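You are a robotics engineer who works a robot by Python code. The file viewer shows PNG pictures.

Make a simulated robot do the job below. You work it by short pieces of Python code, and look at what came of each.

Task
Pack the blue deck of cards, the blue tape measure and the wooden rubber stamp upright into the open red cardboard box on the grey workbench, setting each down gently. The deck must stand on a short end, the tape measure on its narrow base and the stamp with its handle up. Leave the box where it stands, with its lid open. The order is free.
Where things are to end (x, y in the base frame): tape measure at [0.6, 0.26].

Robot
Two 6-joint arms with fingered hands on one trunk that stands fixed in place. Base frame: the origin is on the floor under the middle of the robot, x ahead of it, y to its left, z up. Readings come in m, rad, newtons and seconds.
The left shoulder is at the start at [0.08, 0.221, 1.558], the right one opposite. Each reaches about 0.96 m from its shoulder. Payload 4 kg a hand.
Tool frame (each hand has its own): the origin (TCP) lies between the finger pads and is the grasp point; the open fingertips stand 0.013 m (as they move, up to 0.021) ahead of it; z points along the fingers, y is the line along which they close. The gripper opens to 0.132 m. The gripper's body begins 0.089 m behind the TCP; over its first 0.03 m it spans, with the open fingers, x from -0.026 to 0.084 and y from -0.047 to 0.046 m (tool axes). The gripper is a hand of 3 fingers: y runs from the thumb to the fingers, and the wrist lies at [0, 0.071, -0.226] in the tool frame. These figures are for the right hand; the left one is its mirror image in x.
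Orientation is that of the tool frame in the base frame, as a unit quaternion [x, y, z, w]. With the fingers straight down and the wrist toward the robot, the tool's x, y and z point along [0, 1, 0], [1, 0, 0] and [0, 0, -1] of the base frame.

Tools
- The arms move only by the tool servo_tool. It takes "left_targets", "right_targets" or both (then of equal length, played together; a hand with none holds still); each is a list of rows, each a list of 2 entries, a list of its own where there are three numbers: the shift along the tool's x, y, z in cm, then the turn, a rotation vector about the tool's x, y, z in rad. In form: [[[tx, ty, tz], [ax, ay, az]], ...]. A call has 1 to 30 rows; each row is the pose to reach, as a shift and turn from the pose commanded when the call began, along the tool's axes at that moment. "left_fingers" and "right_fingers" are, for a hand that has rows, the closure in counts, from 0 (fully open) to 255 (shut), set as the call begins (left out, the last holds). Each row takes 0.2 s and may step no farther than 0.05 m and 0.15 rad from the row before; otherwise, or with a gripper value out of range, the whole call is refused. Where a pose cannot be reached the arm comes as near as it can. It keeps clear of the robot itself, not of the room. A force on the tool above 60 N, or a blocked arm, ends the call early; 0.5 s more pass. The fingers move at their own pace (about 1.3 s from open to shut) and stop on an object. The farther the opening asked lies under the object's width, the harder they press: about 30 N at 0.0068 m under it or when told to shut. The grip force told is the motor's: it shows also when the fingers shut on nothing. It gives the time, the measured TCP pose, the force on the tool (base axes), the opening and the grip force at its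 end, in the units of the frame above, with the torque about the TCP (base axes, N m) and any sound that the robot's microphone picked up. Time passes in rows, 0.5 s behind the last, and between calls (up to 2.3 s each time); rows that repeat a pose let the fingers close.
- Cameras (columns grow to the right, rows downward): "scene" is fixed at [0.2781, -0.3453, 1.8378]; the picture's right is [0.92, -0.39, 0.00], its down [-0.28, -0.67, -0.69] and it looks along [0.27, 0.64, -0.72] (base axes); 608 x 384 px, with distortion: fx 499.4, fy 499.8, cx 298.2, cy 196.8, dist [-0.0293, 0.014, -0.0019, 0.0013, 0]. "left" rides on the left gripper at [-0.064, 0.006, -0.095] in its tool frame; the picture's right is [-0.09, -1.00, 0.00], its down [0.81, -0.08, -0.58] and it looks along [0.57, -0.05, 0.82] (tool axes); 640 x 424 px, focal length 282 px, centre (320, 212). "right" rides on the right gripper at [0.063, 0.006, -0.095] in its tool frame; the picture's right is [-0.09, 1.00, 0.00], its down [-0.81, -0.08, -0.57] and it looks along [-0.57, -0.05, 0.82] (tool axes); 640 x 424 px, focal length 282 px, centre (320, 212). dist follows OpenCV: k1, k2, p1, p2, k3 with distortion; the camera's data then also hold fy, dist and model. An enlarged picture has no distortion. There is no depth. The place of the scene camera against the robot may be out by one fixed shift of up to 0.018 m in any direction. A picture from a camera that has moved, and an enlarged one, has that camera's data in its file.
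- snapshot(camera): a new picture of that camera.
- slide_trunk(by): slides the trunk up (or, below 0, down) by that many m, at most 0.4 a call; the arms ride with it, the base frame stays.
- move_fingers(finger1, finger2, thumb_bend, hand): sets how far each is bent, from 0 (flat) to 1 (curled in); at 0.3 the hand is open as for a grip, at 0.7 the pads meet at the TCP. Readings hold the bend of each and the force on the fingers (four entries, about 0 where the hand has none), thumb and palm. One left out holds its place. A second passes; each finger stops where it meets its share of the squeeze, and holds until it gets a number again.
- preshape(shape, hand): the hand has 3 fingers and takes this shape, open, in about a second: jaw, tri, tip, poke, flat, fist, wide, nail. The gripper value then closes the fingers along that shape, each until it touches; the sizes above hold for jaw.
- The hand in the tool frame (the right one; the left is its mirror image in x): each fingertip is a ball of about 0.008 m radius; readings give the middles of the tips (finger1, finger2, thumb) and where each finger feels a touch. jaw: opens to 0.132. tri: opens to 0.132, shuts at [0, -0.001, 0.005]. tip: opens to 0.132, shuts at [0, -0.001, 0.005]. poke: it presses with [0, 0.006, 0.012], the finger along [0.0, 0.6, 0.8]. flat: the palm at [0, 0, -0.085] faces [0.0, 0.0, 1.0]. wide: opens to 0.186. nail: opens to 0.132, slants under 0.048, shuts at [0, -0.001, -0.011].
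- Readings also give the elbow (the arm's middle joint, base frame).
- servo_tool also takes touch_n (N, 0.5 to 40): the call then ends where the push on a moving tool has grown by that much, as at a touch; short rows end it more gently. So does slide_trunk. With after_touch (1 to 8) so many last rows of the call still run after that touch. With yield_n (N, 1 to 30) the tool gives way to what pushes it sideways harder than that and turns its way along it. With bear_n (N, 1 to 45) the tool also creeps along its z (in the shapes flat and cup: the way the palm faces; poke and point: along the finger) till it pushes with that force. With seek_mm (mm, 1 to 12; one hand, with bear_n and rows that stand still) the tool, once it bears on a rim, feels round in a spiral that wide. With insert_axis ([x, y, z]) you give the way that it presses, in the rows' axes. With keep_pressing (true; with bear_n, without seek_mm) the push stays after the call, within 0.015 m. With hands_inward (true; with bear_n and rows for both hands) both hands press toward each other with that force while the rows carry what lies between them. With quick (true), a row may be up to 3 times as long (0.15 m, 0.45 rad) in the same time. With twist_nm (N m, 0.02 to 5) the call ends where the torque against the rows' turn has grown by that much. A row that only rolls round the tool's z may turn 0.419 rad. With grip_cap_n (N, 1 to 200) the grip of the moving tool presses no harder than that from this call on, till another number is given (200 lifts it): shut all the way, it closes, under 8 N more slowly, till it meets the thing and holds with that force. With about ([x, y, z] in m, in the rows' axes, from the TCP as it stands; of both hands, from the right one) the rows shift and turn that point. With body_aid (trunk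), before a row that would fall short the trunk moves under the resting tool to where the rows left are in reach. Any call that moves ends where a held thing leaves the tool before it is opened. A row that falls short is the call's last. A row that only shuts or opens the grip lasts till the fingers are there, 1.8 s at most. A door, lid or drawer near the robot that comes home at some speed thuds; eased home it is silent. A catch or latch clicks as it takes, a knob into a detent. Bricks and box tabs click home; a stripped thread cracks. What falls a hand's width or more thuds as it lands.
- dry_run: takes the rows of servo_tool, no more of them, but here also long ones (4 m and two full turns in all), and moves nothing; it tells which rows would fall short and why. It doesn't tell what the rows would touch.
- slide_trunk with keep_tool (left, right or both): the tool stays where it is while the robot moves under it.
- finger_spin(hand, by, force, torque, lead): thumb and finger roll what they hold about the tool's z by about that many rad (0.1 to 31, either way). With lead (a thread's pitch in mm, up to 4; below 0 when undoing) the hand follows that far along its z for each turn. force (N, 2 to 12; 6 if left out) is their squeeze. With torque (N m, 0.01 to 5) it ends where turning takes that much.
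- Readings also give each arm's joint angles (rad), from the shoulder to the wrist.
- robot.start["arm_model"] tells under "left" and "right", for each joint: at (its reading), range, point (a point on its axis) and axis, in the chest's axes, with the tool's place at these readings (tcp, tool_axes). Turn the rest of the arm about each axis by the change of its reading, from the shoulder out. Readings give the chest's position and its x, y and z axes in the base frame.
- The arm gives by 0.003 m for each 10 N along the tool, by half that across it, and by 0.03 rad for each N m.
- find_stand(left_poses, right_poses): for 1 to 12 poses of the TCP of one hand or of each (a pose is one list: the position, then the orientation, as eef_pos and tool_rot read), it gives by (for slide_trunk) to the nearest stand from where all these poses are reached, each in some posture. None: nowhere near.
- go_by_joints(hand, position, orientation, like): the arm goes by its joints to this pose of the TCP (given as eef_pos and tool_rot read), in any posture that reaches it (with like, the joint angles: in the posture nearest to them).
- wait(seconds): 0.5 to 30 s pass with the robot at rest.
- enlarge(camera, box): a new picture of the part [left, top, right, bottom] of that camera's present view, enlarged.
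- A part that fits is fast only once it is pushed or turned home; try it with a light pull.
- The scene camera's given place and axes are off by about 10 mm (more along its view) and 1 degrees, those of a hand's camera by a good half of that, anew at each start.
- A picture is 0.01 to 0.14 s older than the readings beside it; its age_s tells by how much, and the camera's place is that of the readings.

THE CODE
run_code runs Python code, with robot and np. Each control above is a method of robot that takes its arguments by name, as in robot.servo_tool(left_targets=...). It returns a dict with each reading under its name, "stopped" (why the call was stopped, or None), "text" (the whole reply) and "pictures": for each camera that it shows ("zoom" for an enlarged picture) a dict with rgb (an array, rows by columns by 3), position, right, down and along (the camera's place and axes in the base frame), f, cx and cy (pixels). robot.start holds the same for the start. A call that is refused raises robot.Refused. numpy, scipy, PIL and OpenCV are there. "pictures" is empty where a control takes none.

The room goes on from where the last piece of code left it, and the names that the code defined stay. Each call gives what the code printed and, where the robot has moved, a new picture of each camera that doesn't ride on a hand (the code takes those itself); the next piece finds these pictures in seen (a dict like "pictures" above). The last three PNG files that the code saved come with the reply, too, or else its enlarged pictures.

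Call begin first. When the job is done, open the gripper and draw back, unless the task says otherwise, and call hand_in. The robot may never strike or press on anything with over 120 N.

Request:
begin()

```text
The code runs in /workdir/runs/start0.
time: 0.0
left_eef_pos: [0.3264, 0.7099, 1.0251]
left_tool_rot: [0.707, 0.707, -0.001, 0.0]
left_force: [-0.6, 0.2, -0.1]
left_torque: [0.01, 0.01, 0.01]
left_gripper_width: 0.132
left_finger_force: 0.1
left_shape: jaw
left_bend: [0.3, 0.3, 0.3]
left_finger forces: [0.0, 0.1, 0.0, 0.1, 0.1, 0.0]
left_fingertips: [[-0.0118, 0.074, 0.0057], [0.0117, 0.0741, 0.0049], [-0.0001, -0.0741, 0.0037]]
left_joint angles: [0.998, 0.578, 0.0, 1.066, -0.63, -1.984, -1.157]
left_elbow: [0.2045, 0.4188, 1.2638]
right_eef_pos: [0.5998, -0.2202, 0.9424]
right_tool_rot: [0.707, 0.707, -0.001, 0.001]
right_force: [0.0, 0.2, 0.1]
right_torque: [0.01, 0.01, 0.01]
right_gripper_width: 0.132
right_finger_force: 0.0
right_shape: jaw
right_bend: [0.3, 0.3, 0.3]
right_finger forces: [0.1, 0.0, 0.0, 0.1, 0.1, 0.1]
right_fingertips: [[0.0122, 0.0739, 0.005], [-0.0123, 0.0736, 0.0043], [0.0003, -0.075, 0.0038]]
right_joint angles: [0.0, 0.682, 0.0, 0.641, 0.0, -2.019, 0.0]
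right_elbow: [0.3473, -0.221, 1.2884]
trunk travel left (down, up): [-0.811, 0.029]
chest position: [0.0054, 0.0021, 1.5581]
chest axes: [[1.0, 0.0, -0.0028], [0.0, 1.0, -0.0013], [0.0028, 0.0013, 1.0]]
at 0 s; pictures: scene
```

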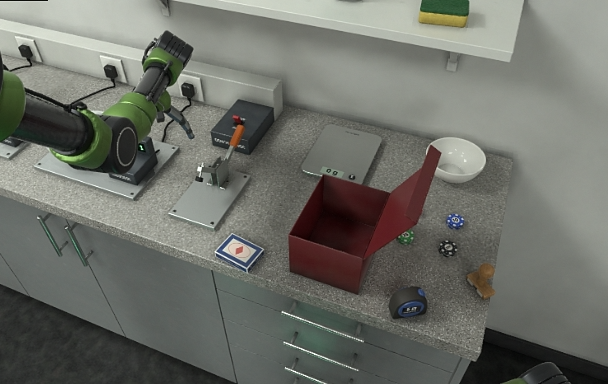

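```python
import numpy as np, cv2
from PIL import Image
print(robot.start.keys())
print({k:v for k,v in robot.start['pictures']['scene'].items() if k!='rgb'})
print(robot.start['arm_model'])
r=robot.enlarge(camera='scene', box=[200,110,520,340])
Image.fromarray(r['pictures']['zoom']['rgb']).save('z.png')
for c in ['left','right']:
    r=robot.snapshot(camera=c)
    Image.fromarray(r['pictures'][c]['rgb']).save(c+'.png')
    print({k:v for k,v in r['pictures'][c].items() if k!='rgb'})
```

```text
dict_keys(['stopped', 'text', 'time', 'left_eef_pos', 'left_tool_rot', 'left_force', 'left_torque', 'left_gripper_width', 'left_finger_force', 'left_shape', 'left_bend', 'left_finger forces', 'left_fingertips', 'left_joint angles', 'left_elbow', 'right_eef_pos', 'right_tool_rot', 'right_force', 'right_torque', 'right_gripper_width', 'right_finger_force', 'right_shape', 'right_bend', 'right_finger forces', 'right_fingertips', 'right_joint angles', 'right_elbow', 'trunk travel left (down, up)', 'chest position', 'chest axes', 'pictures', 'arm_model'])
{'position': array([ 0.2781, -0.3453,  1.8378]), 'right': array([ 0.9215, -0.3885,  0.    ]), 'down': array([-0.2809, -0.6663, -0.6907]), 'along': array([ 0.2683,  0.6365, -0.7231]), 'f': 499.4, 'cx': 298.2, 'cy': 196.8, 'fy': 499.8, 'dist': array([-0.0293,  0.014 , -0.0019,  0.0013,  0.    ]), 'model': 'radial', 'age_s': 0.03}
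{'left': {'at': [0.9978, 0.57823, 0.0, 1.06605, -0.62971, -1.98514, -1.15715], 'range': [[-1.8675, 1.8675], [-1.15192, 2.16421], [0.0, 0.0], [0.03491, 2.56563], [-2.86234, 2.86234], [-2.00713, 2.00713], [-3.00197, 3.00197]], 'point': [[0.0753, 0.2186, 0.1043], [0.0756, 0.2188, 0.0006], [0.1092, 0.2705, -0.0934], [0.2048, 0.418, -0.292], [0.2656, 0.5121, -0.3216], [0.3913, 0.707, -0.3039], [0.3465, 0.7071, -0.3577]], 'axis': [[-0.0028, -0.0013, 1.0], [0.8403, -0.5422, 0.0016], [0.0, 0.0, 0.0], [0.8403, -0.5422, 0.0016], [-0.5405, -0.8379, -0.076], [0.7042, -0.4011, -0.5858], [0.639, -0.0015, 0.7692]], 'slides': [False, False, False, False, False, False, False], 'tcp': [0.3217, 0.7074, -0.5298], 'tool_axes': [[0.0003, 1.0, 0.0018], [1.0, -0.0003, 0.0049], [0.0049, 0.0018, -1.0]]}, 'right': {'at': [0.0007, 0.68173, 0.0, 0.64019, -0.00017, -2.01847, -0.00087], 'range': [[-1.8675, 1.8675], [-1.15192, 2.16421], [0.0, 0.0], [0.03491, 2.56563], [-2.86234, 2.86234], [-2.00713, 2.00713], [-3.00197, 3.00197]], 'point': [[0.0753, -0.223, 0.1037], [0.0756, -0.2229, 0.0001], [0.1468, -0.2228, -0.0871], [0.3421, -0.2227, -0.2665], [0.439, -0.2227, -0.3299], [0.6646, -0.2228, -0.3866], [0.6198, -0.2227, -0.4404]], 'axis': [[0.0028, 0.0013, -1.0], [-0.0006, -1.0, -0.0013], [0.0, 0.0, 0.0], [-0.0006, -1.0, -0.0013], [0.9699, -0.0003, -0.2436], [-0.0006, -1.0, -0.0011], [-0.6395, 0.0012, -0.7688]], 'slides': [False, False, False, False, False, False, False], 'tcp': [0.5949, -0.2224, -0.6125], 'tool_axes': [[0.0, 1.0, 0.0016], [1.0, 0.0, 0.0043], [0.0043, 0.0016, -1.0]]}}
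{'position': array([0.3334, 0.6474, 1.119 ]), 'right': array([-0.9956, -0.0934, -0.0017]), 'down': array([-0.0775,  0.8148,  0.5745]), 'along': array([-0.0522,  0.5721, -0.8185]), 'f': 281.8, 'cx': 320.0, 'cy': 212.0, 'age_s': 0.026}
{'position': array([ 0.6064, -0.156 ,  1.0375]), 'right': array([ 9.957e-01, -9.310e-02, -5.000e-04]), 'down': array([-0.0759, -0.8139,  0.576 ]), 'along': array([-0.054 , -0.5734, -0.8175]), 'f': 281.8, 'cx': 320.0, 'cy': 212.0, 'age_s': 0.04}
at 0 s; pictures: z.png, left.png, right.png
```

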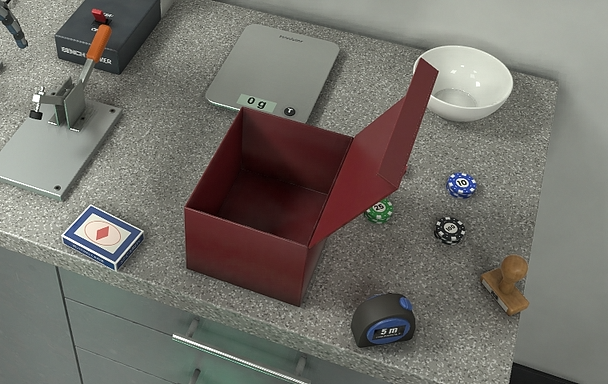

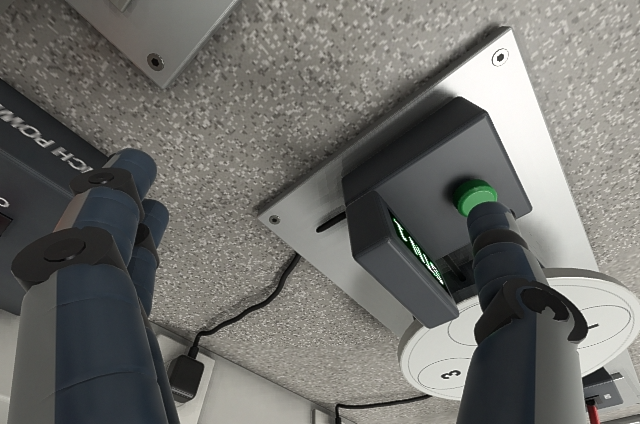

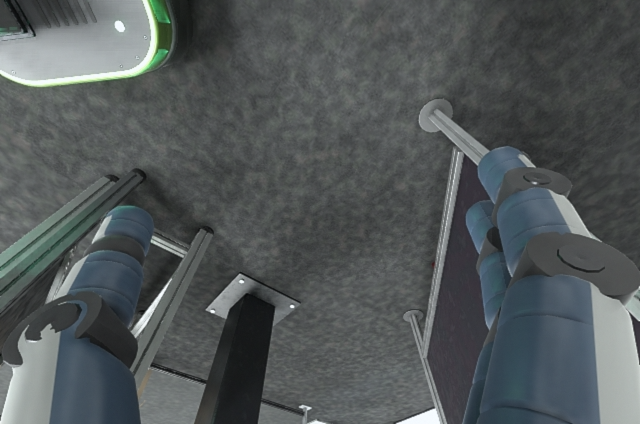

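```python
from scipy.spatial.transform import Rotation as Rot
np.set_printoptions(precision=4, suppress=True, linewidth=150)
def ray(p,u,v):
    if 'dist' in p and p.get('dist') is not None and np.any(p['dist']):
        K=np.array([[p['f'],0,p['cx']],[0,p.get('fy',p['f']),p['cy']],[0,0,1]])
        x,y=cv2.undistortPoints(np.array([[[u,v]]],float),K,np.array(p['dist'],float))[0,0]
    else:
        x=(u-p['cx'])/p['f']; y=(v-p['cy'])/p.get('fy',p['f'])
    d=np.array(p['along'])+x*np.array(p['right'])+y*np.array(p['down'])
    return np.array(p['position']), d/np.linalg.norm(d)
def atz(p,u,v,z):
    o,d=ray(p,u,v); return o+d*(z-o[2])/d[2]
def proj(p,X):
    X=np.array(X,float)-np.array(p['position'])
    x=X@np.array(p['right']);y=X@np.array(p['down']);z=X@np.array(p['along'])
    x/=z;y/=z
    if p.get('dist') is not None:
        k1,k2,p1,p2,k3=p['dist'];r2=x*x+y*y
        s=1+k1*r2+k2*r2*r2
        x,y=x*s+2*p1*x*y+p2*(r2+2*x*x), y*s+p1*(r2+2*y*y)+2*p2*x*y
    return np.array([p['cx']+p['f']*x,p['cy']+p.get('fy',p['f'])*y])
def tri(rays):
    A=np.zeros((3,3));b=np.zeros(3)
    for o,d in rays:
        M=np.eye(3)-np.outer(d,d);A+=M;b+=M@o
    X=np.linalg.solve(A,b)
    return X,[np.linalg.norm(np.cross(X-o,d)) for o,d in rays]
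def zoom(cam,box,name):
    r=robot.enlarge(camera=cam, box=box); p=r['pictures']['zoom']
    Image.fromarray(p['rgb']).save(name+'.png'); return p
def snap(cam,name=None):
    r=robot.snapshot(camera=cam); p=r['pictures'][cam]
    Image.fromarray(p['rgb']).save((name or cam)+'.png'); return p
S0=robot.start['pictures']['scene']
zd=zoom('scene',[195,222,290,282],'zd')
zt=zoom('scene',[378,250,505,330],'zt')
zb=zoom('scene',[235,135,485,300],'zb')
for z in [0.8,0.85,0.9,0.95]:
    print(z,[atz(S0,*uv,z) for uv in [(240,252),(290,270),(358,292),(408,312),(482,287)]])
```

```text
0.8 [array([0.4464, 0.4441, 0.8   ]), array([0.5449, 0.341 , 0.8   ]), array([0.6728, 0.2163, 0.8   ]), array([0.7558, 0.1209, 0.8   ]), array([0.9602, 0.1097, 0.8   ])]
0.85 [array([0.4383, 0.406 , 0.85  ]), array([0.532 , 0.3079, 0.85  ]), array([0.6538, 0.1893, 0.85  ]), array([0.7328, 0.0985, 0.85  ]), array([0.9274, 0.0878, 0.85  ])]
0.9 [array([0.4302, 0.368 , 0.9   ]), array([0.5192, 0.2748, 0.9   ]), array([0.6348, 0.1622, 0.9   ]), array([0.7098, 0.076 , 0.9   ]), array([0.8945, 0.0658, 0.9   ])]
0.95 [array([0.422, 0.33 , 0.95 ]), array([0.5063, 0.2418, 0.95  ]), array([0.6157, 0.1352, 0.95  ]), array([0.6868, 0.0536, 0.95  ]), array([0.8616, 0.0439, 0.95  ])]
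at 0 s; pictures: zd.png, zt.png, zb.png
```

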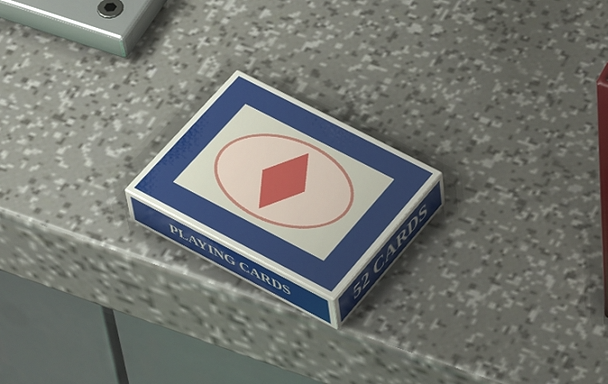

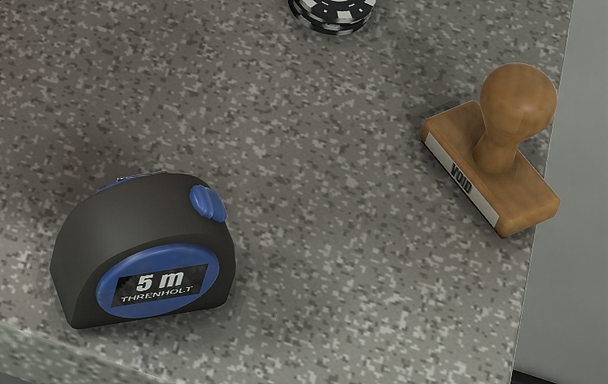

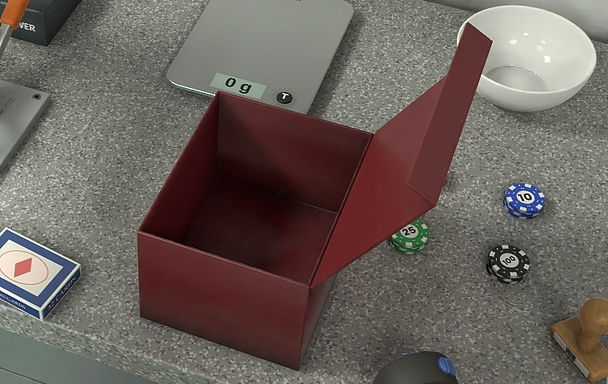

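```python
L0=snap('left')
z1=zoom('scene',[115,135,260,235],'z1')
for uv in [(155,61),(499,57),(274,218)]:
    print(uv,[ (z,proj(S0,atz(L0,*uv,z))) for z in [0.8,0.85,0.9]])
    print([proj(z1,atz(L0,*uv,z)) for z in [0.8,0.85,0.9]])
```

```text
(155, 61) [(0.8, array([228.4687, 182.6791])), (0.85, array([219.0766, 174.5809])), (0.9, array([209.0335, 165.9176]))]
[array([462.3743, 182.8536]), array([426.3431, 151.8825]), array([387.7836, 118.7382])]
(499, 57) [(0.8, array([112.7623, 225.3255])), (0.85, array([118.5837, 210.824 ])), (0.9, array([124.6931, 195.6292]))]
[array([ 16.045, 346.912]), array([ 38.7533, 291.135 ]), array([ 62.5234, 232.7499])]
(274, 218) [(0.8, array([174.3807, 154.6603])), (0.85, array([172.0636, 150.3815])), (0.9, array([169.5484, 145.7354]))]
[array([254.4894,  75.6111]), array([245.5546,  59.2177]), array([235.8508,  41.4135])]
at 0 s; pictures: left.png, z1.png
```

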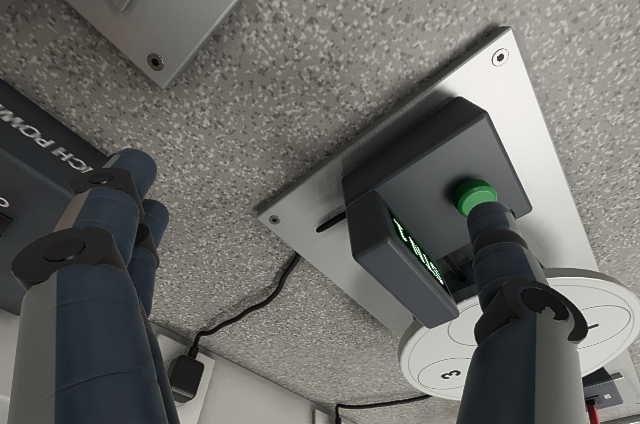

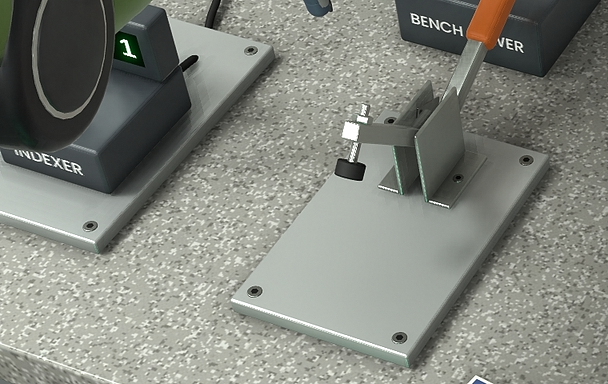

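```python
for a,b in [((499,57),(90,226)),((274,218),(251,50)),((155,61),(391,121))]:
    print(tri([ray(L0,*a),ray(z1,*b)]))
for zt_ in [0.87,0.88,0.89]:
    print('Z',zt_)
    print('deck top',[atz(zd,*uv,zt_+0.018) for uv in [(125,190),(238,71),(442,173),(335,296)]])
    print('box bottom',[atz(zb,*uv,zt_) for uv in [(141,317),(299,369)]])
    for h in [0.1,0.11,0.12]:
        print('box top',h,[atz(zb,*uv,zt_+h) for uv in [(138,232),(310,284),(374,134),(218,92)]])
    print('tape',[atz(zt,*uv,zt_) for uv in [(75,328),(222,305)]])
    print('stamp',[atz(zt,*uv,zt_+0.02) for uv in [(420,121),(475,99),(560,201),(503,226)]])
```

```text
(array([0.2224, 0.6562, 0.9089]), [np.float64(0.007346783103132756), np.float64(0.007346783103132734)])
(array([0.371 , 0.8379, 0.866 ]), [np.float64(0.003472700133877495), np.float64(0.003472700133877547)])
(array([0.4467, 0.6851, 0.8964]), [np.float64(0.00012007451450549359), np.float64(0.00012007451450529572)])
Z 0.87
deck top [array([0.376 , 0.4016, 0.888 ]), array([0.4324, 0.4402, 0.888 ]), array([0.4879, 0.3631, 0.888 ]), array([0.4328, 0.3254, 0.888 ])]
box bottom [array([0.5253, 0.2902, 0.87  ]), array([0.6439, 0.1737, 0.87  ])]
box top 0.1 [array([0.5346, 0.3176, 0.97  ]), array([0.6583, 0.1979, 0.97  ]), array([0.8112, 0.344 , 0.97  ]), array([0.6877, 0.4647, 0.97  ])]
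box top 0.11 [array([0.5316, 0.3099, 0.98  ]), array([0.6539, 0.1917, 0.98  ]), array([0.805, 0.336, 0.98 ]), array([0.683 , 0.4554, 0.98  ])]
box top 0.12 [array([0.5287, 0.3023, 0.99  ]), array([0.6495, 0.1854, 0.99  ]), array([0.7989, 0.3281, 0.99  ]), array([0.6783, 0.4461, 0.99  ])]
tape [array([0.6859, 0.0873, 0.87  ]), array([0.7544, 0.0713, 0.87  ])]
stamp [array([0.8871, 0.1109, 0.89  ]), array([0.9194, 0.1112, 0.89  ]), array([0.9204, 0.0481, 0.89  ]), array([0.8873, 0.0473, 0.89  ])]
Z 0.88
deck top [array([0.375 , 0.3937, 0.898 ]), array([0.4308, 0.4319, 0.898 ]), array([0.4857, 0.3556, 0.898 ]), array([0.4311, 0.3183, 0.898 ])]
box bottom [array([0.5227, 0.2837, 0.88  ]), array([0.6401, 0.1684, 0.88  ])]
box top 0.1 [array([0.5316, 0.3099, 0.98  ]), array([0.6539, 0.1917, 0.98  ]), array([0.805, 0.336, 0.98 ]), array([0.683 , 0.4554, 0.98  ])]
box top 0.11 [array([0.5287, 0.3023, 0.99  ]), array([0.6495, 0.1854, 0.99  ]), array([0.7989, 0.3281, 0.99  ]), array([0.6783, 0.4461, 0.99  ])]
box top 0.12 [array([0.5257, 0.2947, 1.    ]), array([0.6451, 0.1792, 1.    ]), array([0.7927, 0.3202, 1.    ]), array([0.6736, 0.4367, 1.    ])]
tape [array([0.6816, 0.0828, 0.88  ]), array([0.7495, 0.067 , 0.88  ])]
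stamp [array([0.8807, 0.1061, 0.9   ]), array([0.9127, 0.1064, 0.9   ]), array([0.9136, 0.044 , 0.9   ]), array([0.8809, 0.0432, 0.9   ])]
Z 0.89
deck top [array([0.374 , 0.3858, 0.908 ]), array([0.4292, 0.4236, 0.908 ]), array([0.4835, 0.3481, 0.908 ]), array([0.4295, 0.3113, 0.908 ])]
box bottom [array([0.5202, 0.2771, 0.89  ]), array([0.6363, 0.163 , 0.89  ])]
box top 0.1 [array([0.5287, 0.3023, 0.99  ]), array([0.6495, 0.1854, 0.99  ]), array([0.7989, 0.3281, 0.99  ]), array([0.6783, 0.4461, 0.99  ])]
box top 0.11 [array([0.5257, 0.2947, 1.    ]), array([0.6451, 0.1792, 1.    ]), array([0.7927, 0.3202, 1.    ]), array([0.6736, 0.4367, 1.    ])]
box top 0.12 [array([0.5228, 0.287 , 1.01  ]), array([0.6407, 0.1729, 1.01  ]), array([0.7866, 0.3122, 1.01  ]), array([0.6689, 0.4274, 1.01  ])]
tape [array([0.6774, 0.0783, 0.89  ]), array([0.7445, 0.0627, 0.89  ])]
stamp [array([0.8743, 0.1013, 0.91  ]), array([0.9059, 0.1016, 0.91  ]), array([0.9068, 0.0398, 0.91  ]), array([0.8745, 0.039 , 0.91  ])]
at 0 s; pictures: none, as the robot has not moved
```

```python
from scipy.optimize import least_squares
AM=robot.start['arm_model']
CH0=np.array(robot.start['chest position']); CHA=np.array(robot.start['chest axes']).T
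def fk(hand,q,dz=0.0,full=False):
    m=AM[hand]; R=np.eye(3); t=np.zeros(3); pts=[]
    for i in range(7):
        a=np.array(m['axis'][i]); p=np.array(m['point'][i])
        pts.append(R@p+t)
        if np.linalg.norm(a)<0.5: continue
        Ri=Rot.from_rotvec(a/np.linalg.norm(a)*(q[i]-m['at'][i])).as_matrix()
        t=R@(p-Ri@p)+t; R=R@Ri
    P=R@np.array(m['tcp'])+t; RR=R@np.array(m['tool_axes']).T
    W=lambda x: CHA@x+CH0+np.array([0,0,dz])
    if full: return W(P),CHA@RR,[W(p) for p in pts]
    return W(P),CHA@RR
print(fk('left',robot.start['left_joint angles']),fk('right',robot.start['right_joint angles']))
idx=[0,1,3,4,5,6]
def ik(hand,P,R,dz=0.0,q0=None,n=12,allsol=False):
    rg=np.array(AM[hand]['range'])[idx]
    def f(x):
        q=np.zeros(7);q[idx]=x;p,r=fk(hand,q,dz)
        return np.r_[p-P,0.2*Rot.from_matrix(r@R.T).as_rotvec()]
    sols=[];rng=np.random.default_rng(0)
    starts=([np.clip(np.array(q0)[idx],rg[:,0]+1e-4,rg[:,1]-1e-4)] if q0 is not None else [])+[rng.uniform(rg[:,0],rg[:,1]) for _ in range(n)]
    for x0 in starts:
        s=least_squares(f,x0,bounds=(rg[:,0],rg[:,1]),max_nfev=60)
        q=np.zeros(7);q[idx]=s.x;e=np.linalg.norm(s.fun)
        if not any(np.abs(q-a).max()<0.02 for a,_ in sols): sols.append((q,e))
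    if allsol: return [s for s in sols if s[1]<2e-3]
    return min(sols,key=lambda s:round(s[1],3))
def Rdown(yaw):
    # tool y at azimuth yaw (deg), fingers down
    a=np.radians(yaw); y=np.array([np.cos(a),np.sin(a),0]); z=np.array([0,0,-1.]); return np.c_[np.cross(y,z),y,z]
print(Rdown(0))
print('bench corners',[atz(S0,*uv,0.88) for uv in [(513,158),(477,352),(0,188),(285,108)]])
for z in [1.2,1.3,1.35,1.4]:
    print('shelf',z,[atz(S0,*uv,z) for uv in [(511,52),(200,0),(452,50),(523,0)]])
for z in [1.1,1.13,1.16,1.19]:
    print('lid',z,[atz(zb,*uv,z) for uv in [(437,203),(492,41),(407,184),(467,22)]])
for z in [1.0,1.05,1.1]:
    print('clamp',z,atz(S0,240,126,z))
```

```text
(array([0.3255, 0.709 , 1.0263]), array([[ 0.0006,  1.    ,  0.0022],
       [ 1.    , -0.0006,  0.0013],
       [ 0.0013,  0.0022, -1.    ]])) (array([ 0.5989, -0.2208,  0.9446]), array([[ 0.    ,  1.    ,  0.0021],
       [ 1.    , -0.    , -0.0001],
       [-0.0001,  0.0021, -1.    ]]))
[[-0.  1.  0.]
 [ 1.  0.  0.]
 [ 0.  0. -1.]]
bench corners [array([1.2619, 0.3994, 0.88  ]), array([ 0.8003, -0.0514,  0.88  ]), array([-0.1034,  0.843 ,  0.88  ]), array([0.7468, 0.8754, 0.88  ])]
shelf 1.2 [array([1.1865, 0.4653, 1.2   ]), array([0.5573, 1.038 , 1.2   ]), array([1.0576, 0.529 , 1.2   ]), array([1.4068, 0.6813, 1.2   ])]
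shelf 1.3 [array([1.0441, 0.3382, 1.3   ]), array([0.5135, 0.8211, 1.3   ]), array([0.9354, 0.3919, 1.3   ]), array([1.2299, 0.5204, 1.3   ])]
shelf 1.35 [array([0.9729, 0.2746, 1.35  ]), array([0.4916, 0.7127, 1.35  ]), array([0.8743, 0.3234, 1.35  ]), array([1.1414, 0.4399, 1.35  ])]
shelf 1.4 [array([0.9017, 0.2111, 1.4   ]), array([0.4697, 0.6042, 1.4   ]), array([0.8132, 0.2548, 1.4   ]), array([1.0529, 0.3594, 1.4   ])]
lid 1.1 [array([0.7392, 0.1498, 1.1   ]), array([0.899 , 0.3053, 1.1   ]), array([0.7272, 0.1781, 1.1   ]), array([0.8924, 0.3385, 1.1   ])]
lid 1.13 [array([0.7205, 0.1297, 1.13  ]), array([0.8737, 0.2788, 1.13  ]), array([0.7089, 0.1568, 1.13  ]), array([0.8675, 0.3107, 1.13  ])]
lid 1.16 [array([0.7017, 0.1096, 1.16  ]), array([0.8485, 0.2524, 1.16  ]), array([0.6907, 0.1355, 1.16  ]), array([0.8425, 0.2829, 1.16  ])]
lid 1.19 [array([0.683 , 0.0894, 1.19  ]), array([0.8232, 0.2259, 1.19  ]), array([0.6724, 0.1142, 1.19  ]), array([0.8175, 0.2551, 1.19  ])]
clamp 1.0 [0.5469 0.6948 1.    ]
clamp 1.05 [0.5308 0.6328 1.05  ]
clamp 1.1 [0.5148 0.5707 1.1   ]
at 0 s; pictures: none, as the robot has not moved
```

```python
import time
t0=time.time()
for hand,P in [('left',[0.43,0.375,0.90]),('left',[0.66,0.31,0.95]),('right',[0.6,0.26,0.93]),('right',[0.72,0.09,0.93]),('right',[0.9,0.075,0.94])]:
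    for dz in [0,-0.2]:
        out=[]
        for yaw in range(-180,180,45):
            s=ik(hand,np.array(P),Rdown(yaw),dz,n=5,allsol=True)
            out.append(f"{yaw}:{len(s)}")
        print(hand,P,dz,' '.join(out), round(time.time()-t0,1))
```

```text
left [0.43, 0.375, 0.9] 0 -180:1 -135:2 -90:2 -45:1 0:0 45:0 90:1 135:1 2.7
left [0.43, 0.375, 0.9] -0.2 -180:1 -135:2 -90:2 -45:0 0:0 45:0 90:0 135:1 5.2
left [0.66, 0.31, 0.95] 0 -180:0 -135:2 -90:1 -45:0 0:0 45:0 90:1 135:1 7.6
left [0.66, 0.31, 0.95] -0.2 -180:0 -135:2 -90:1 -45:0 0:0 45:0 90:1 135:1 9.8
right [0.6, 0.26, 0.93] 0 -180:0 -135:0 -90:0 -45:0 0:0 45:0 90:0 135:0 12.1
right [0.6, 0.26, 0.93] -0.2 -180:1 -135:0 -90:1 -45:0 0:0 45:0 90:0 135:0 14.3
right [0.72, 0.09, 0.93] 0 -180:0 -135:0 -90:0 -45:0 0:0 45:0 90:0 135:0 16.9
right [0.72, 0.09, 0.93] -0.2 -180:1 -135:1 -90:1 -45:0 0:0 45:0 90:0 135:2 19.3
right [0.9, 0.075, 0.94] 0 -180:0 -135:0 -90:0 -45:0 0:0 45:0 90:0 135:0 23.7
right [0.9, 0.075, 0.94] -0.2 -180:0 -135:0 -90:0 -45:0 0:0 45:0 90:0 135:0 26.8
at 0 s; pictures: none, as the robot has not moved
```

```python
def rotm(a,t):
    a=np.array(a,float);a=a/np.linalg.norm(a);K=np.array([[0,-a[2],a[1]],[a[2],0,-a[0]],[-a[1],a[0],0]])
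    return np.eye(3)+np.sin(t)*K+(1-np.cos(t))*K@K
def sub1(a,u,v):
    u=u-a*(a@u);v=v-a*(a@v);return np.arctan2(a@np.cross(u,v),u@v)
wrap=lambda x:(x+np.pi)%(2*np.pi)-np.pi
KM={}
for h in AM:
    m=AM[h];A=[np.array(a,float)/(np.linalg.norm(a) or 1) for a in m['axis']];Pn=[np.array(p) for p in m['point']]
    T=np.array(m['tool_axes']).T;U,_,V=np.linalg.svd(T);T=U@V
    KM[h]=dict(A=A,P=Pn,T=T,wt=T.T@(Pn[5]-np.array(m['tcp'])),at=np.array(m['at']),rg=np.array(m['range']))
def aik(hand,P,R,dz=0.0,lim=True):
    k=KM[hand];A=k['A'];Pn=k['P'];at=k['at']
    Wc=CHA.T@(np.array(P)+R@k['wt']-CH0-np.array([0,0,dz]));Rc=CHA.T@R
    S=Pn[1];u=Pn[3]-S;f=Pn[5]-Pn[3];l1=np.linalg.norm(u);l2=np.linalg.norm(f);D=np.linalg.norm(Wc-S)
    c=(D*D-l1*l1-l2*l2)/(2*l1*l2)
    if abs(c)>1: return []
    cur=sub1(A[3],u,f);out=[]
    for e in [np.arccos(c)]:
        d4=e-cur
        W1=u+rotm(A[3],d4)@f
        d1=sub1(A[0],Pn[5]-S,Wc-S)
        d2=sub1(A[1],W1,rotm(A[0],-d1)@(Wc-S))
        R3=rotm(A[0],d1)@rotm(A[1],d2)@rotm(A[3],d4)
        Rw=R3.T@Rc@k['T'].T
        v=Rw@A[6];ang=np.arccos(np.clip(v@A[4],-1,1));c6=sub1(A[5],A[4],A[6])
        for sg in [1,-1]:
            d6=sg*ang-c6
            d5=sub1(A[4],rotm(A[5],d6)@A[6],v)
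            Rr=(rotm(A[4],d5)@rotm(A[5],d6)).T@Rw
            d7=sub1(A[6],A[5],Rr@A[5])
            q=wrap(at+np.array([d1,d2,0,d4,d5,d6,d7]))
            mg=np.minimum(q-k['rg'][:,0],k['rg'][:,1]-q)[idx].min()
            if mg>=0 or not lim: out.append((q,mg))
    return out
for h in ['left','right']:
    print(aik(h,*fk(h,robot.start[h+'_joint angles']),lim=False),robot.start[h+'_joint angles'],KM[h]['wt'])
def table(hand,P,dzs=(0,-0.1,-0.2,-0.3,-0.4),Rf=Rdown):
    print(hand,P);print('      ',' '.join(f'{y:5d}' for y in range(-180,180,15)))
    for dz in dzs:
        print(f'{dz:6.2f}',' '.join((lambda s:f'{max(m for _,m in s):5.2f}' if s else '    .')(aik(hand,P,Rf(y),dz)) for y in range(-180,180,15)))
for hand,P in [('left',[0.43,0.375,0.90]),('left',[0.66,0.31,0.95]),('left',[0.66,0.31,1.12]),('left',[0.6,0.26,0.93]),('right',[0.6,0.26,0.93]),('right',[0.6,0.26,1.1]),('right',[0.72,0.09,0.93]),('left',[0.72,0.09,0.93]),('right',[0.9,0.075,0.94]),('left',[0.9,0.075,0.94])]:
    table(hand,P)
```

```text
0.35  0.21  0.10  0.00     .     .     .     .     .     .     .  0.08  0.19  0.32  0.46  0.59  0.63  0.35
 -0.20  0.01     .  0.23  0.47  0.40  0.28  0.15  0.02     .     .     .     .     .     .     .     .     .     .     .  0.13  0.26  0.38  0.49  0.27
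 -0.30     .     .  0.17  0.29  0.21  0.11     .     .     .     .     .     .     .     .     .     .     .     .     .     .  0.09  0.19  0.28  0.20
 -0.40     .     .  0.11  0.11  0.05     .     .     .     .     .     .     .     .     .     .     .     .     .     .     .     .  0.03  0.10  0.14
left [0.66, 0.31, 1.12]
        -180  -165  -150  -135  -120  -105   -90   -75   -60   -45   -30   -15     0    15    30    45    60    75    90   105   120   135   150   165
  0.00  0.02     .  0.25  0.51  0.46  0.34  0.21  0.07     .     .     .     .     .     .     .     .     .     .  0.05  0.18  0.32  0.44  0.55  0.29
 -0.10     .     .  0.18  0.35  0.26  0.15  0.03     .     .     .     .     .     .     .     .     .     .     .     .  0.01  0.14  0.25  0.34  0.22
 -0.20     .     .  0.13  0.16  0.09  0.00     .     .     .     .     .     .     .     .     .     .     .     .     .     .     .  0.08  0.15  0.16
 -0.30     .     .  0.04  0.01     .     .     .     .     .     .     .     .     .     .     .     .     .     .     .     .     .     .     .  0.03
 -0.40     .     .     .     .     .     .     .     .     .     .     .     .     .     .     .     .     .     .     .     .     .     .     .     .
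left [0.6, 0.26, 0.93]
        -180  -165  -150  -135  -120  -105   -90   -75   -60   -45   -30   -15     0    15    30    45    60    75    90   105   120   135   150   165
  0.00     .  0.14  0.51  0.82  0.78  0.62  0.48  0.35  0.24  0.16  0.11  0.10  0.09  0.09  0.10  0.13  0.19  0.28  0.40  0.54  0.69  0.84  0.69  0.36
 -0.10     .  0.09  0.39  0.66  0.54  0.39  0.25  0.10     .     .     .     .     .     .     .     .     .  0.03  0.16  0.31  0.46  0.60  0.55  0.26
 -0.20     .  0.05  0.30  0.43  0.32  0.19  0.05     .     .     .     .     .     .     .     .     .     .     .     .  0.11  0.24  0.37  0.43  0.19
 -0.30     .  0.01  0.21  0.20  0.11  0.01     .     .     .     .     .     .     .     .     .     .     .     .     .     .  0.05  0.15  0.23  0.13
 -0.40     .     .  0.05  0.00     .     .     .     .     .     .     .     .     .     .     .     .     .     .     .     .     .     .  0.02  0.06
right [0.6, 0.26, 0.93]
        -180  -165  -150  -135  -120  -105   -90   -75   -60   -45   -30   -15     0    15    30    45    60    75    90   105   120   135   150   165
  0.00     .     .     .     .     .     .     .     .     .     .     .     .     .     .     .     .     .     .     .     .     .     .     .     .
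 -0.10     .  0.47  0.22     .  0.33  0.42     .     .     .     .     .     .     .     .     .     .     .     .     .     .     .     .     .     .
 -0.20  0.74  0.44  0.13     .  0.23  0.53  0.75  0.57     .     .     .     .     .     .     .     .     .     .     .     .     .     .  0.33  0.63
 -0.30  0.57  0.36  0.09     .  0.17  0.44  0.54  0.45  0.36  0.21     .     .     .     .     .     .     .     .     .     .     .  0.32  0.39  0.48
 -0.40  0.41  0.30  0.06     .  0.13  0.37  0.39  0.31  0.22  0.15     .     .     .     .     .     .     .     .     .     .     .  0.17  0.24  0.33
right [0.6, 0.26, 1.1]
        -180  -165  -150  -135  -120  -105   -90   -75   -60   -45   -30   -15     0    15    30    45    60    75    90   105   120   135   150   165
  0.00  0.69  0.48  0.15     .  0.25  0.57  0.65  0.41     .     .     .     .     .     .     .     .     .     .     .     .     .     .     .  0.50
 -0.10  0.62  0.38  0.10     .  0.19  0.46  0.60  0.51  0.42     .     .     .     .     .     .     .     .     .     .     .     .  0.24  0.44  0.53
 -0.20  0.45  0.32  0.07     .  0.14  0.39  0.43  0.34  0.25  0.19     .     .     .     .     .     .     .     .     .     .     .  0.20  0.28  0.37
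 -0.30  0.33  0.27  0.05     .  0.11  0.33  0.31  0.24  0.16  0.11     .     .     .     .     .     .     .     .     .     .     .  0.11  0.18  0.26
 -0.40  0.26  0.24  0.03     .  0.09  0.29  0.24  0.19  0.15     .     .     .     .     .     .     .     .     .     .     .     .     .  0.15  0.21
right [0.72, 0.09, 0.93]
        -180  -165  -150  -135  -120  -105   -90   -75   -60   -45   -30   -15     0    15    30    45    60    75    90   105   120   135   150   165
  0.00     .     .     .     .     .     .     .     .     .     .     .     .     .     .     .     .     .     .     .     .     .     .     .     .
 -0.10  0.44  0.17     .  0.39  0.29     .     .     .     .     .     .     .     .     .     .     .     .     .     .     .     .     .     .     .
 -0.20  0.41  0.10     .  0.27  0.57  0.70  0.49     .     .     .     .     .     .     .     .     .     .     .     .     .     .  0.29  0.62  0.71
 -0.30  0.33  0.06     .  0.21  0.47  0.54  0.45  0.37     .     .     .     .     .     .     .     .     .     .     .     .  0.35  0.41  0.50  0.59
 -0.40  0.27  0.03     .  0.16  0.40  0.39  0.31  0.22  0.19     .     .     .     .     .     .     .     .     .     .     .  0.19  0.27  0.35  0.43
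left [0.72, 0.09, 0.93]
        -180  -165  -150  -135  -120  -105   -90   -75   -60   -45   -30   -15     0    15    30    45    60    75    90   105   120   135   150   165
  0.00  0.25  0.45     .     .     .     .     .     .     .     .     .     .     .     .     .     .     .     .     .     .     .  0.36  0.47     .
 -0.10  0.14  0.47  0.78  0.76  0.64  0.33     .     .     .     .     .     .     .     .     .     .     .     .  0.53  0.71  0.82  0.62  0.29     .
 -0.20  0.09  0.37  0.63  0.52  0.41  0.29  0.19  0.13     .     .     .     .     .     .     .     .  0.15  0.24  0.35  0.47  0.59  0.49  0.22     .
 -0.30  0.05  0.29  0.43  0.34  0.23  0.11     .     .     .     .     .     .     .     .     .     .     .  0.06  0.17  0.29  0.39  0.40  0.16     .
 -0.40  0.02  0.23  0.26  0.19  0.09     .     .     .     .     .     .     .     .     .     .     .     .     .  0.04  0.14  0.23  0.30  0.12     .
right [0.9, 0.075, 0.94]
        -180  -165  -150  -135  -120  -105   -90   -75   -60   -45   -30   -15     0    15    30    45    60    75    90   105   120   135   150   165
  0.00     .     .     .     .     .     .     .     .     .     .     .     .     .     .     .     .     .     .     .     .     .     .     .     .
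 -0.10     .     .     .     .     .     .     .     .     .     .     .     .     .     .     .     .     .     .     .     .     .     .     .     .
 -0.20     .     .     .     .     .     .     .     .     .     .     .     .     .     .     .     .     .     .     .     .     .     .     .     .
 -0.30     .     .     .     .     .     .     .     .     .     .     .     .     .     .     .     .     .     .     .     .     .     .     .     .
 -0.40     .     .     .     .     .     .     .     .     .     .     .     .     .     .     .     .     .     .     .     .     .     .     .     .
left [0.9, 0.075, 0.94]
        -180  -165  -150  -135  -120  -105   -90   -75   -60   -45   -30   -15     0    15    30    45    60    75    90   105   120   135   150   165
  0.00     .     .     .     .     .     .     .     .     .     .     .     .     .     .     .     .     .     .     .     .     .     .     .     .
 -0.10     .     .     .     .     .     .     .     .     .     .     .     .     .     .     .     .     .     .     .     .     .     .     .     .
 -0.20     .     .     .     .     .     .     .     .     .     .     .     .     .     .     .     .     .     .     .     .     .     .     .     .
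 -0.30     .     .     .     .     .     .     .     .     .     .     .     .     .     .     .     .     .     .     .     .     .     .     .     .
 -0.40     .     .     .     .     .     .     .     .     .     .     .     .     .     .     .     .     .     .     .     .     .     .     .     .
at 0 s; pictures: none, as the robot has not moved
```

```python
ST=dict(robot.start)
def upd(r):
    for k,v in r.items():
        if k not in('pictures',): ST[k]=v
    return r
def pose(h): return np.array(ST[h+'_eef_pos']),Rot.from_quat(ST[h+'_tool_rot']).as_matrix()
def DZ(): return ST['chest position'][2]-CH0[2]
def interp(P0,R0,wps,step=0.03,astep=0.1):
    out=[]
    for P1,R1 in wps:
        P1=np.array(P1,float);rv=Rot.from_matrix(R1@R0.T).as_rotvec()
        n=max(1,int(np.ceil(max(np.linalg.norm(P1-P0)/step,np.linalg.norm(rv)/astep))))
        for i in range(1,n+1): out.append((P0+(P1-P0)*i/n,Rot.from_rotvec(rv*i/n).as_matrix()@R0))
        P0,R0=P1,R1
    return out
def rows_of(P0,R0,ps): return [[(R0.T@(P-P0)*100).tolist(),Rot.from_matrix(R0.T@R).as_rotvec().tolist()] for P,R in ps]
def follow(h,ps,dz=None,q=None):
    dz=DZ() if dz is None else dz
    q=np.array(ST[h+'_joint angles']) if q is None else q;qs=[]
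    for P,R in ps:
        s=aik(h,P,R,dz,lim=False)
        if not s: qs.append((None,-9,0));continue
        q2,m=min(s,key=lambda a:np.abs(a[0]-q).sum());qs.append((q2,m,np.abs(q2-q).max()));q=q2
    return qs
def check(h,wps,dz=None,start=None,q=None,verbose=False):
    P0,R0=start or pose(h);ps=interp(P0,R0,wps);qs=follow(h,ps,dz,q)
    if verbose:
        for (P,R),(q,m,j) in zip(ps,qs): print(P,q,round(m,2),round(j,2))
    print('n',len(ps),'min margin',round(min(m for _,m,_ in qs),3),'max jump',round(max(j for *_,j in qs),2),'end q',qs[-1][0])
    return ps,qs
def brief(h,r=None):
    P,R=pose(h)
    print(h,'t',ST['time'],'P',P,'z',R[:,2],'yaw',round(np.degrees(np.arctan2(R[1,1],R[0,1])),1),'F',ST[h+'_force'],'w',ST[h+'_gripper_width'],'gf',ST[h+'_finger_force'],'dz',round(DZ(),3),'stopped',ST.get('stopped'))
def move(h,wps,step=0.03,astep=0.1,fingers=None,hold=0,quiet=False,**kw):
    P0,R0=pose(h);ps=interp(P0,R0,wps,step,astep);ps+= [ps[-1]]*hold
    while ps:
        P0,R0=pose(h);c,ps=ps[:30],ps[30:]
        a={h+'_targets':rows_of(P0,R0,c)}
        if fingers is not None: a[h+'_fingers']=fingers
        r=upd(robot.servo_tool(**a,**kw))
        extra=[l for l in r['text'].split('\n') if not any(l.startswith(k) for k in ['left_','right_','time','trunk','chest'])]
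        if extra and not quiet: print(' | '.join(extra))
        if r['stopped']: break
    if not quiet: brief(h)
    return r
def dry(h,wps):
    P0,R0=pose(h);r=robot.dry_run(**{h+'_targets':rows_of(P0,R0,wps)});print(r['text'])
wps=[([0.326,0.69,1.07],Rdown(-45)),([0.35,0.58,1.10],Rdown(-90)),([0.42,0.40,1.10],Rdown(-120))]
check('left',wps,verbose=True);dry('left',wps)
```

```text
[0.3264 0.7074 1.0307] [ 0.9886  0.5572  0.      1.113  -0.6612 -1.9551 -1.2529] 0.05 0.1
[0.3263 0.7049 1.0363] [ 0.9811  0.5294  0.      1.1754 -0.6861 -1.9258 -1.3514] 0.08 0.1
[0.3263 0.7024 1.0419] [ 0.9745  0.5027  0.      1.2354 -0.7042 -1.8932 -1.4475] 0.11 0.1
[0.3262 0.6999 1.0475] [ 0.9689  0.477   0.      1.2932 -0.7154 -1.8581 -1.5416] 0.15 0.09
[0.3261 0.6975 1.0532] [ 0.9643  0.4523  0.      1.349  -0.7199 -1.8211 -1.6341] 0.19 0.09
[0.3261 0.695  1.0588] [ 0.9609  0.4285  0.      1.4027 -0.7176 -1.783  -1.7252] 0.22 0.09
[0.3261 0.6925 1.0644] [ 0.9586  0.4059  0.      1.4544 -0.7088 -1.7444 -1.8155] 0.26 0.09
[0.326 0.69  1.07 ] [ 0.9576  0.3843  0.      1.504  -0.6934 -1.7058 -1.9054] 0.3 0.09
[0.329  0.6762 1.0737] [ 0.9398  0.3434  0.      1.5767 -0.6769 -1.6824 -1.9849] 0.32 0.08
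[0.332  0.6625 1.0775] [ 0.9222  0.3045  0.      1.645  -0.6559 -1.6589 -2.0626] 0.35 0.08
[0.335  0.6487 1.0813] [ 0.9047  0.2675  0.      1.7092 -0.6309 -1.636  -2.1388] 0.37 0.08
[0.338 0.635 1.085] [ 0.8874  0.2323  0.      1.7698 -0.602  -1.6139 -2.2139] 0.39 0.08
[0.341  0.6212 1.0888] [ 0.8704  0.1988  0.      1.8269 -0.5697 -1.593  -2.288 ] 0.41 0.07
[0.344  0.6075 1.0925] [ 0.8535  0.167   0.      1.8807 -0.534  -1.5736 -2.3614] 0.43 0.07
[0.347  0.5938 1.0963] [ 0.8368  0.1368  0.      1.9315 -0.4955 -1.5561 -2.4342] 0.45 0.07
[0.35 0.58 1.1 ] [ 0.8203  0.1083  0.      1.9793 -0.4542 -1.5406 -2.5065] 0.47 0.07
[0.36   0.5543 1.1   ] [ 0.7653  0.0712  0.      2.0248 -0.4437 -1.5407 -2.5257] 0.47 0.05
[0.37   0.5286 1.1   ] [ 0.7068  0.0377  0.      2.0645 -0.435  -1.5404 -2.541 ] 0.46 0.06
[0.38   0.5029 1.1   ] [ 0.6449  0.008   0.      2.0986 -0.4281 -1.5397 -2.553 ] 0.45 0.06
[0.39   0.4771 1.1   ] [ 0.5798 -0.0176  0.      2.1271 -0.4229 -1.539  -2.5618] 0.44 0.07
[0.4    0.4514 1.1   ] [ 0.512  -0.0386  0.      2.1499 -0.4191 -1.5382 -2.568 ] 0.42 0.07
[0.41   0.4257 1.1   ] [ 0.4419 -0.0548  0.      2.1672 -0.4165 -1.5375 -2.5722] 0.4 0.07
[0.42 0.4  1.1 ] [ 0.3704 -0.066   0.      2.179  -0.4148 -1.5369 -2.5749] 0.39 0.07
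n 23 min margin 0.052 max jump 0.1 end q [ 0.3704 -0.066   0.      2.179  -0.4148 -1.5369 -2.5749]
every row is in reach
left fingertips at the last pose, as now bent (base frame): [[0.372, 0.341, 1.095], [0.393, 0.329, 1.095], [0.457, 0.464, 1.097]]
at 0 s; pictures: scene
```

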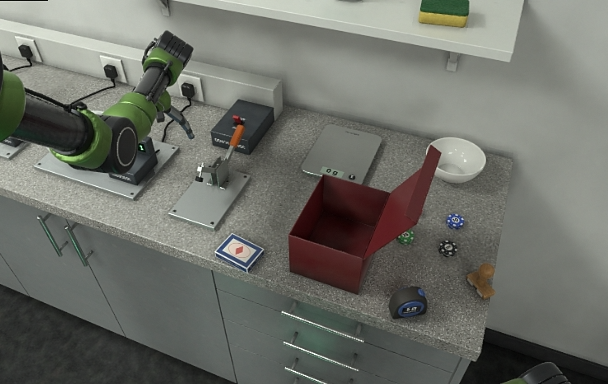

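```python
r=move('left',wps)
print(r['text'])
VL=[]
def view(h,name=None):
    p=snap(h,name);P,R=pose(h);p['P']=P;p['R']=R;p['hand']=h;VL.append(p);print('view',len(VL)-1);return p
view('left');
```

```text
left joints allow a turn about the tool's z of: [0.349, -0.873]
left t 6.0 P [0.4199 0.4008 1.101 ] z [-0.0004  0.0063 -1.    ] yaw -119.9 F [-0.6, 0.8, -1.2] w 0.132 gf 0.0 dz -0.001 stopped None
time: 6.0
left_eef_pos: [0.4199, 0.4008, 1.101]
left_tool_rot: [0.966, -0.258, -0.001, -0.003]
left_force: [-0.6, 0.8, -1.2]
left_torque: [-0.01, -0.01, 0.0]
left_gripper_width: 0.132
left_finger_force: 0.0
left_shape: jaw
left_bend: [0.3, 0.3, 0.3]
left_finger forces: [0.1, 0.1, 0.1, 0.0, 0.0, 0.0]
left_fingertips: [[-0.0118, 0.074, 0.0057], [0.0117, 0.0741, 0.0049], [-0.0001, -0.0741, 0.0037]]
left_joint angles: [0.368, -0.073, 0.0, 2.19, -0.421, -1.536, -2.576]
left_elbow: [0.0864, 0.2278, 1.1834]
right_eef_pos: [0.5994, -0.2211, 0.9428]
right_tool_rot: [0.707, 0.707, -0.001, 0.001]
right_force: [0.2, 0.2, -0.9]
right_torque: [-0.01, -0.03, -0.02]
right_gripper_width: 0.132
right_finger_force: 0.0
right_shape: jaw
right_bend: [0.3, 0.3, 0.3]
right_finger forces: [0.0, 0.1, 0.0, 0.0, 0.1, 0.0]
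right_fingertips: [[0.0122, 0.0739, 0.005], [-0.0123, 0.0736, 0.0043], [0.0003, -0.075, 0.0038]]
right_joint angles: [0.0, 0.686, 0.0, 0.634, 0.0, -2.016, 0.0]
right_elbow: [0.3475, -0.2202, 1.2958]
left joints allow a turn about the tool's z of: [0.349, -0.873]
trunk travel left (down, up): [-0.811, 0.029]
chest position: [0.0034, 0.0003, 1.5575]
chest axes: [[1.0, 0.0, -0.0026], [0.0, 1.0, -0.0003], [0.0026, 0.0003, 1.0]]
view 0
at 6 s; pictures: scene, left.png
```

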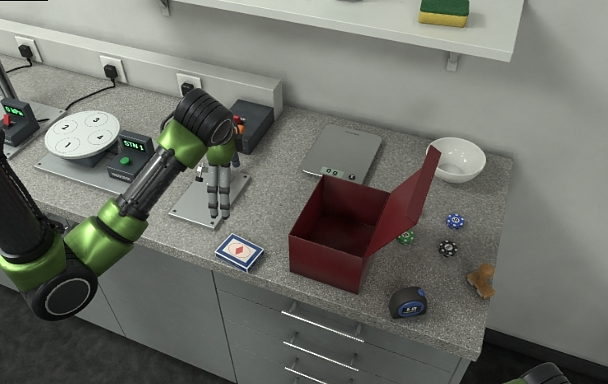

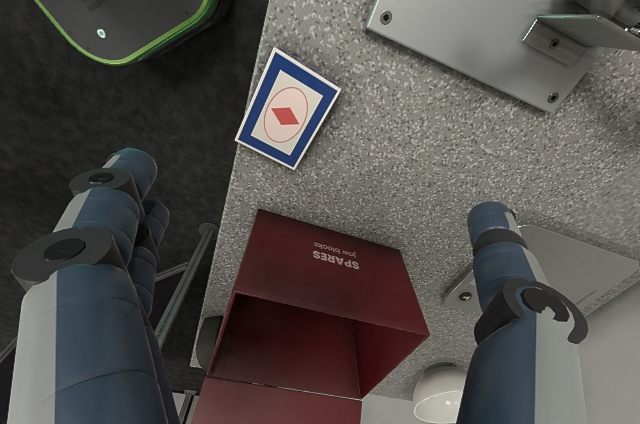

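```python
def tilt(R,az,deg):
    # lean the fingers (tool z) toward azimuth az by deg
    a=np.radians(az);ax=np.array([np.sin(a),-np.cos(a),0.])
    return rotm(ax,np.radians(deg))@R
print(tilt(Rdown(0),0,20)[:,2])
for i,(P,R) in enumerate([([0.40,0.32,1.06],Rdown(-80)),([0.48,0.44,1.10],Rdown(-95)),([0.62,0.35,1.12],tilt(Rdown(-130),135,10))]):
    ps,qs=check('left',[(P,R)])
    if min(m for _,m,_ in qs)<0.0: print('skip');continue
    move('left',[(P,R)],hold=2);view('left',f'v{i}')
```

```text
[ 0.342   0.     -0.9397]
n 7 min margin 0.065 max jump 0.12 end q [ 0.0889 -0.0882  0.      2.0789 -0.7577 -1.9418 -1.7895]
left joints allow a turn about the tool's z of: [1.222, 0.0]
left t 8.1 P [0.4   0.317 1.06 ] z [ 0.0023 -0.0038 -1.    ] yaw -80.2 F [0.2, -0.5, 0.6] w 0.132 gf 0.0 dz -0.001 stopped None
view 1
n 6 min margin 0.11 max jump 0.08 end q [ 0.3619  0.1725  0.      1.8988 -0.6231 -1.6939 -2.2204]
left joints allow a turn about the tool's z of: [0.698, -0.524]
left t 10.0 P [0.4807 0.442  1.0993] z [-0.006   0.0003 -1.    ] yaw -94.8 F [0.6, 0.2, -0.7] w 0.132 gf 0.1 dz -0.001 stopped None
view 2
n 7 min margin 0.328 max jump 0.06 end q [ 0.0906  0.4454  0.      1.5475 -0.5883 -1.5371 -2.543 ]
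left joints allow a turn about the tool's z of: [0.349, -1.047]
left t 11.9 P [0.6203 0.3484 1.1193] z [-0.1232  0.1214 -0.9849] yaw -130.2 F [0.5, 1.1, 1.0] w 0.132 gf 0.2 dz 0.001 stopped None
view 3
at 12 s; pictures: scene, v0.png, v1.png, v2.png
```

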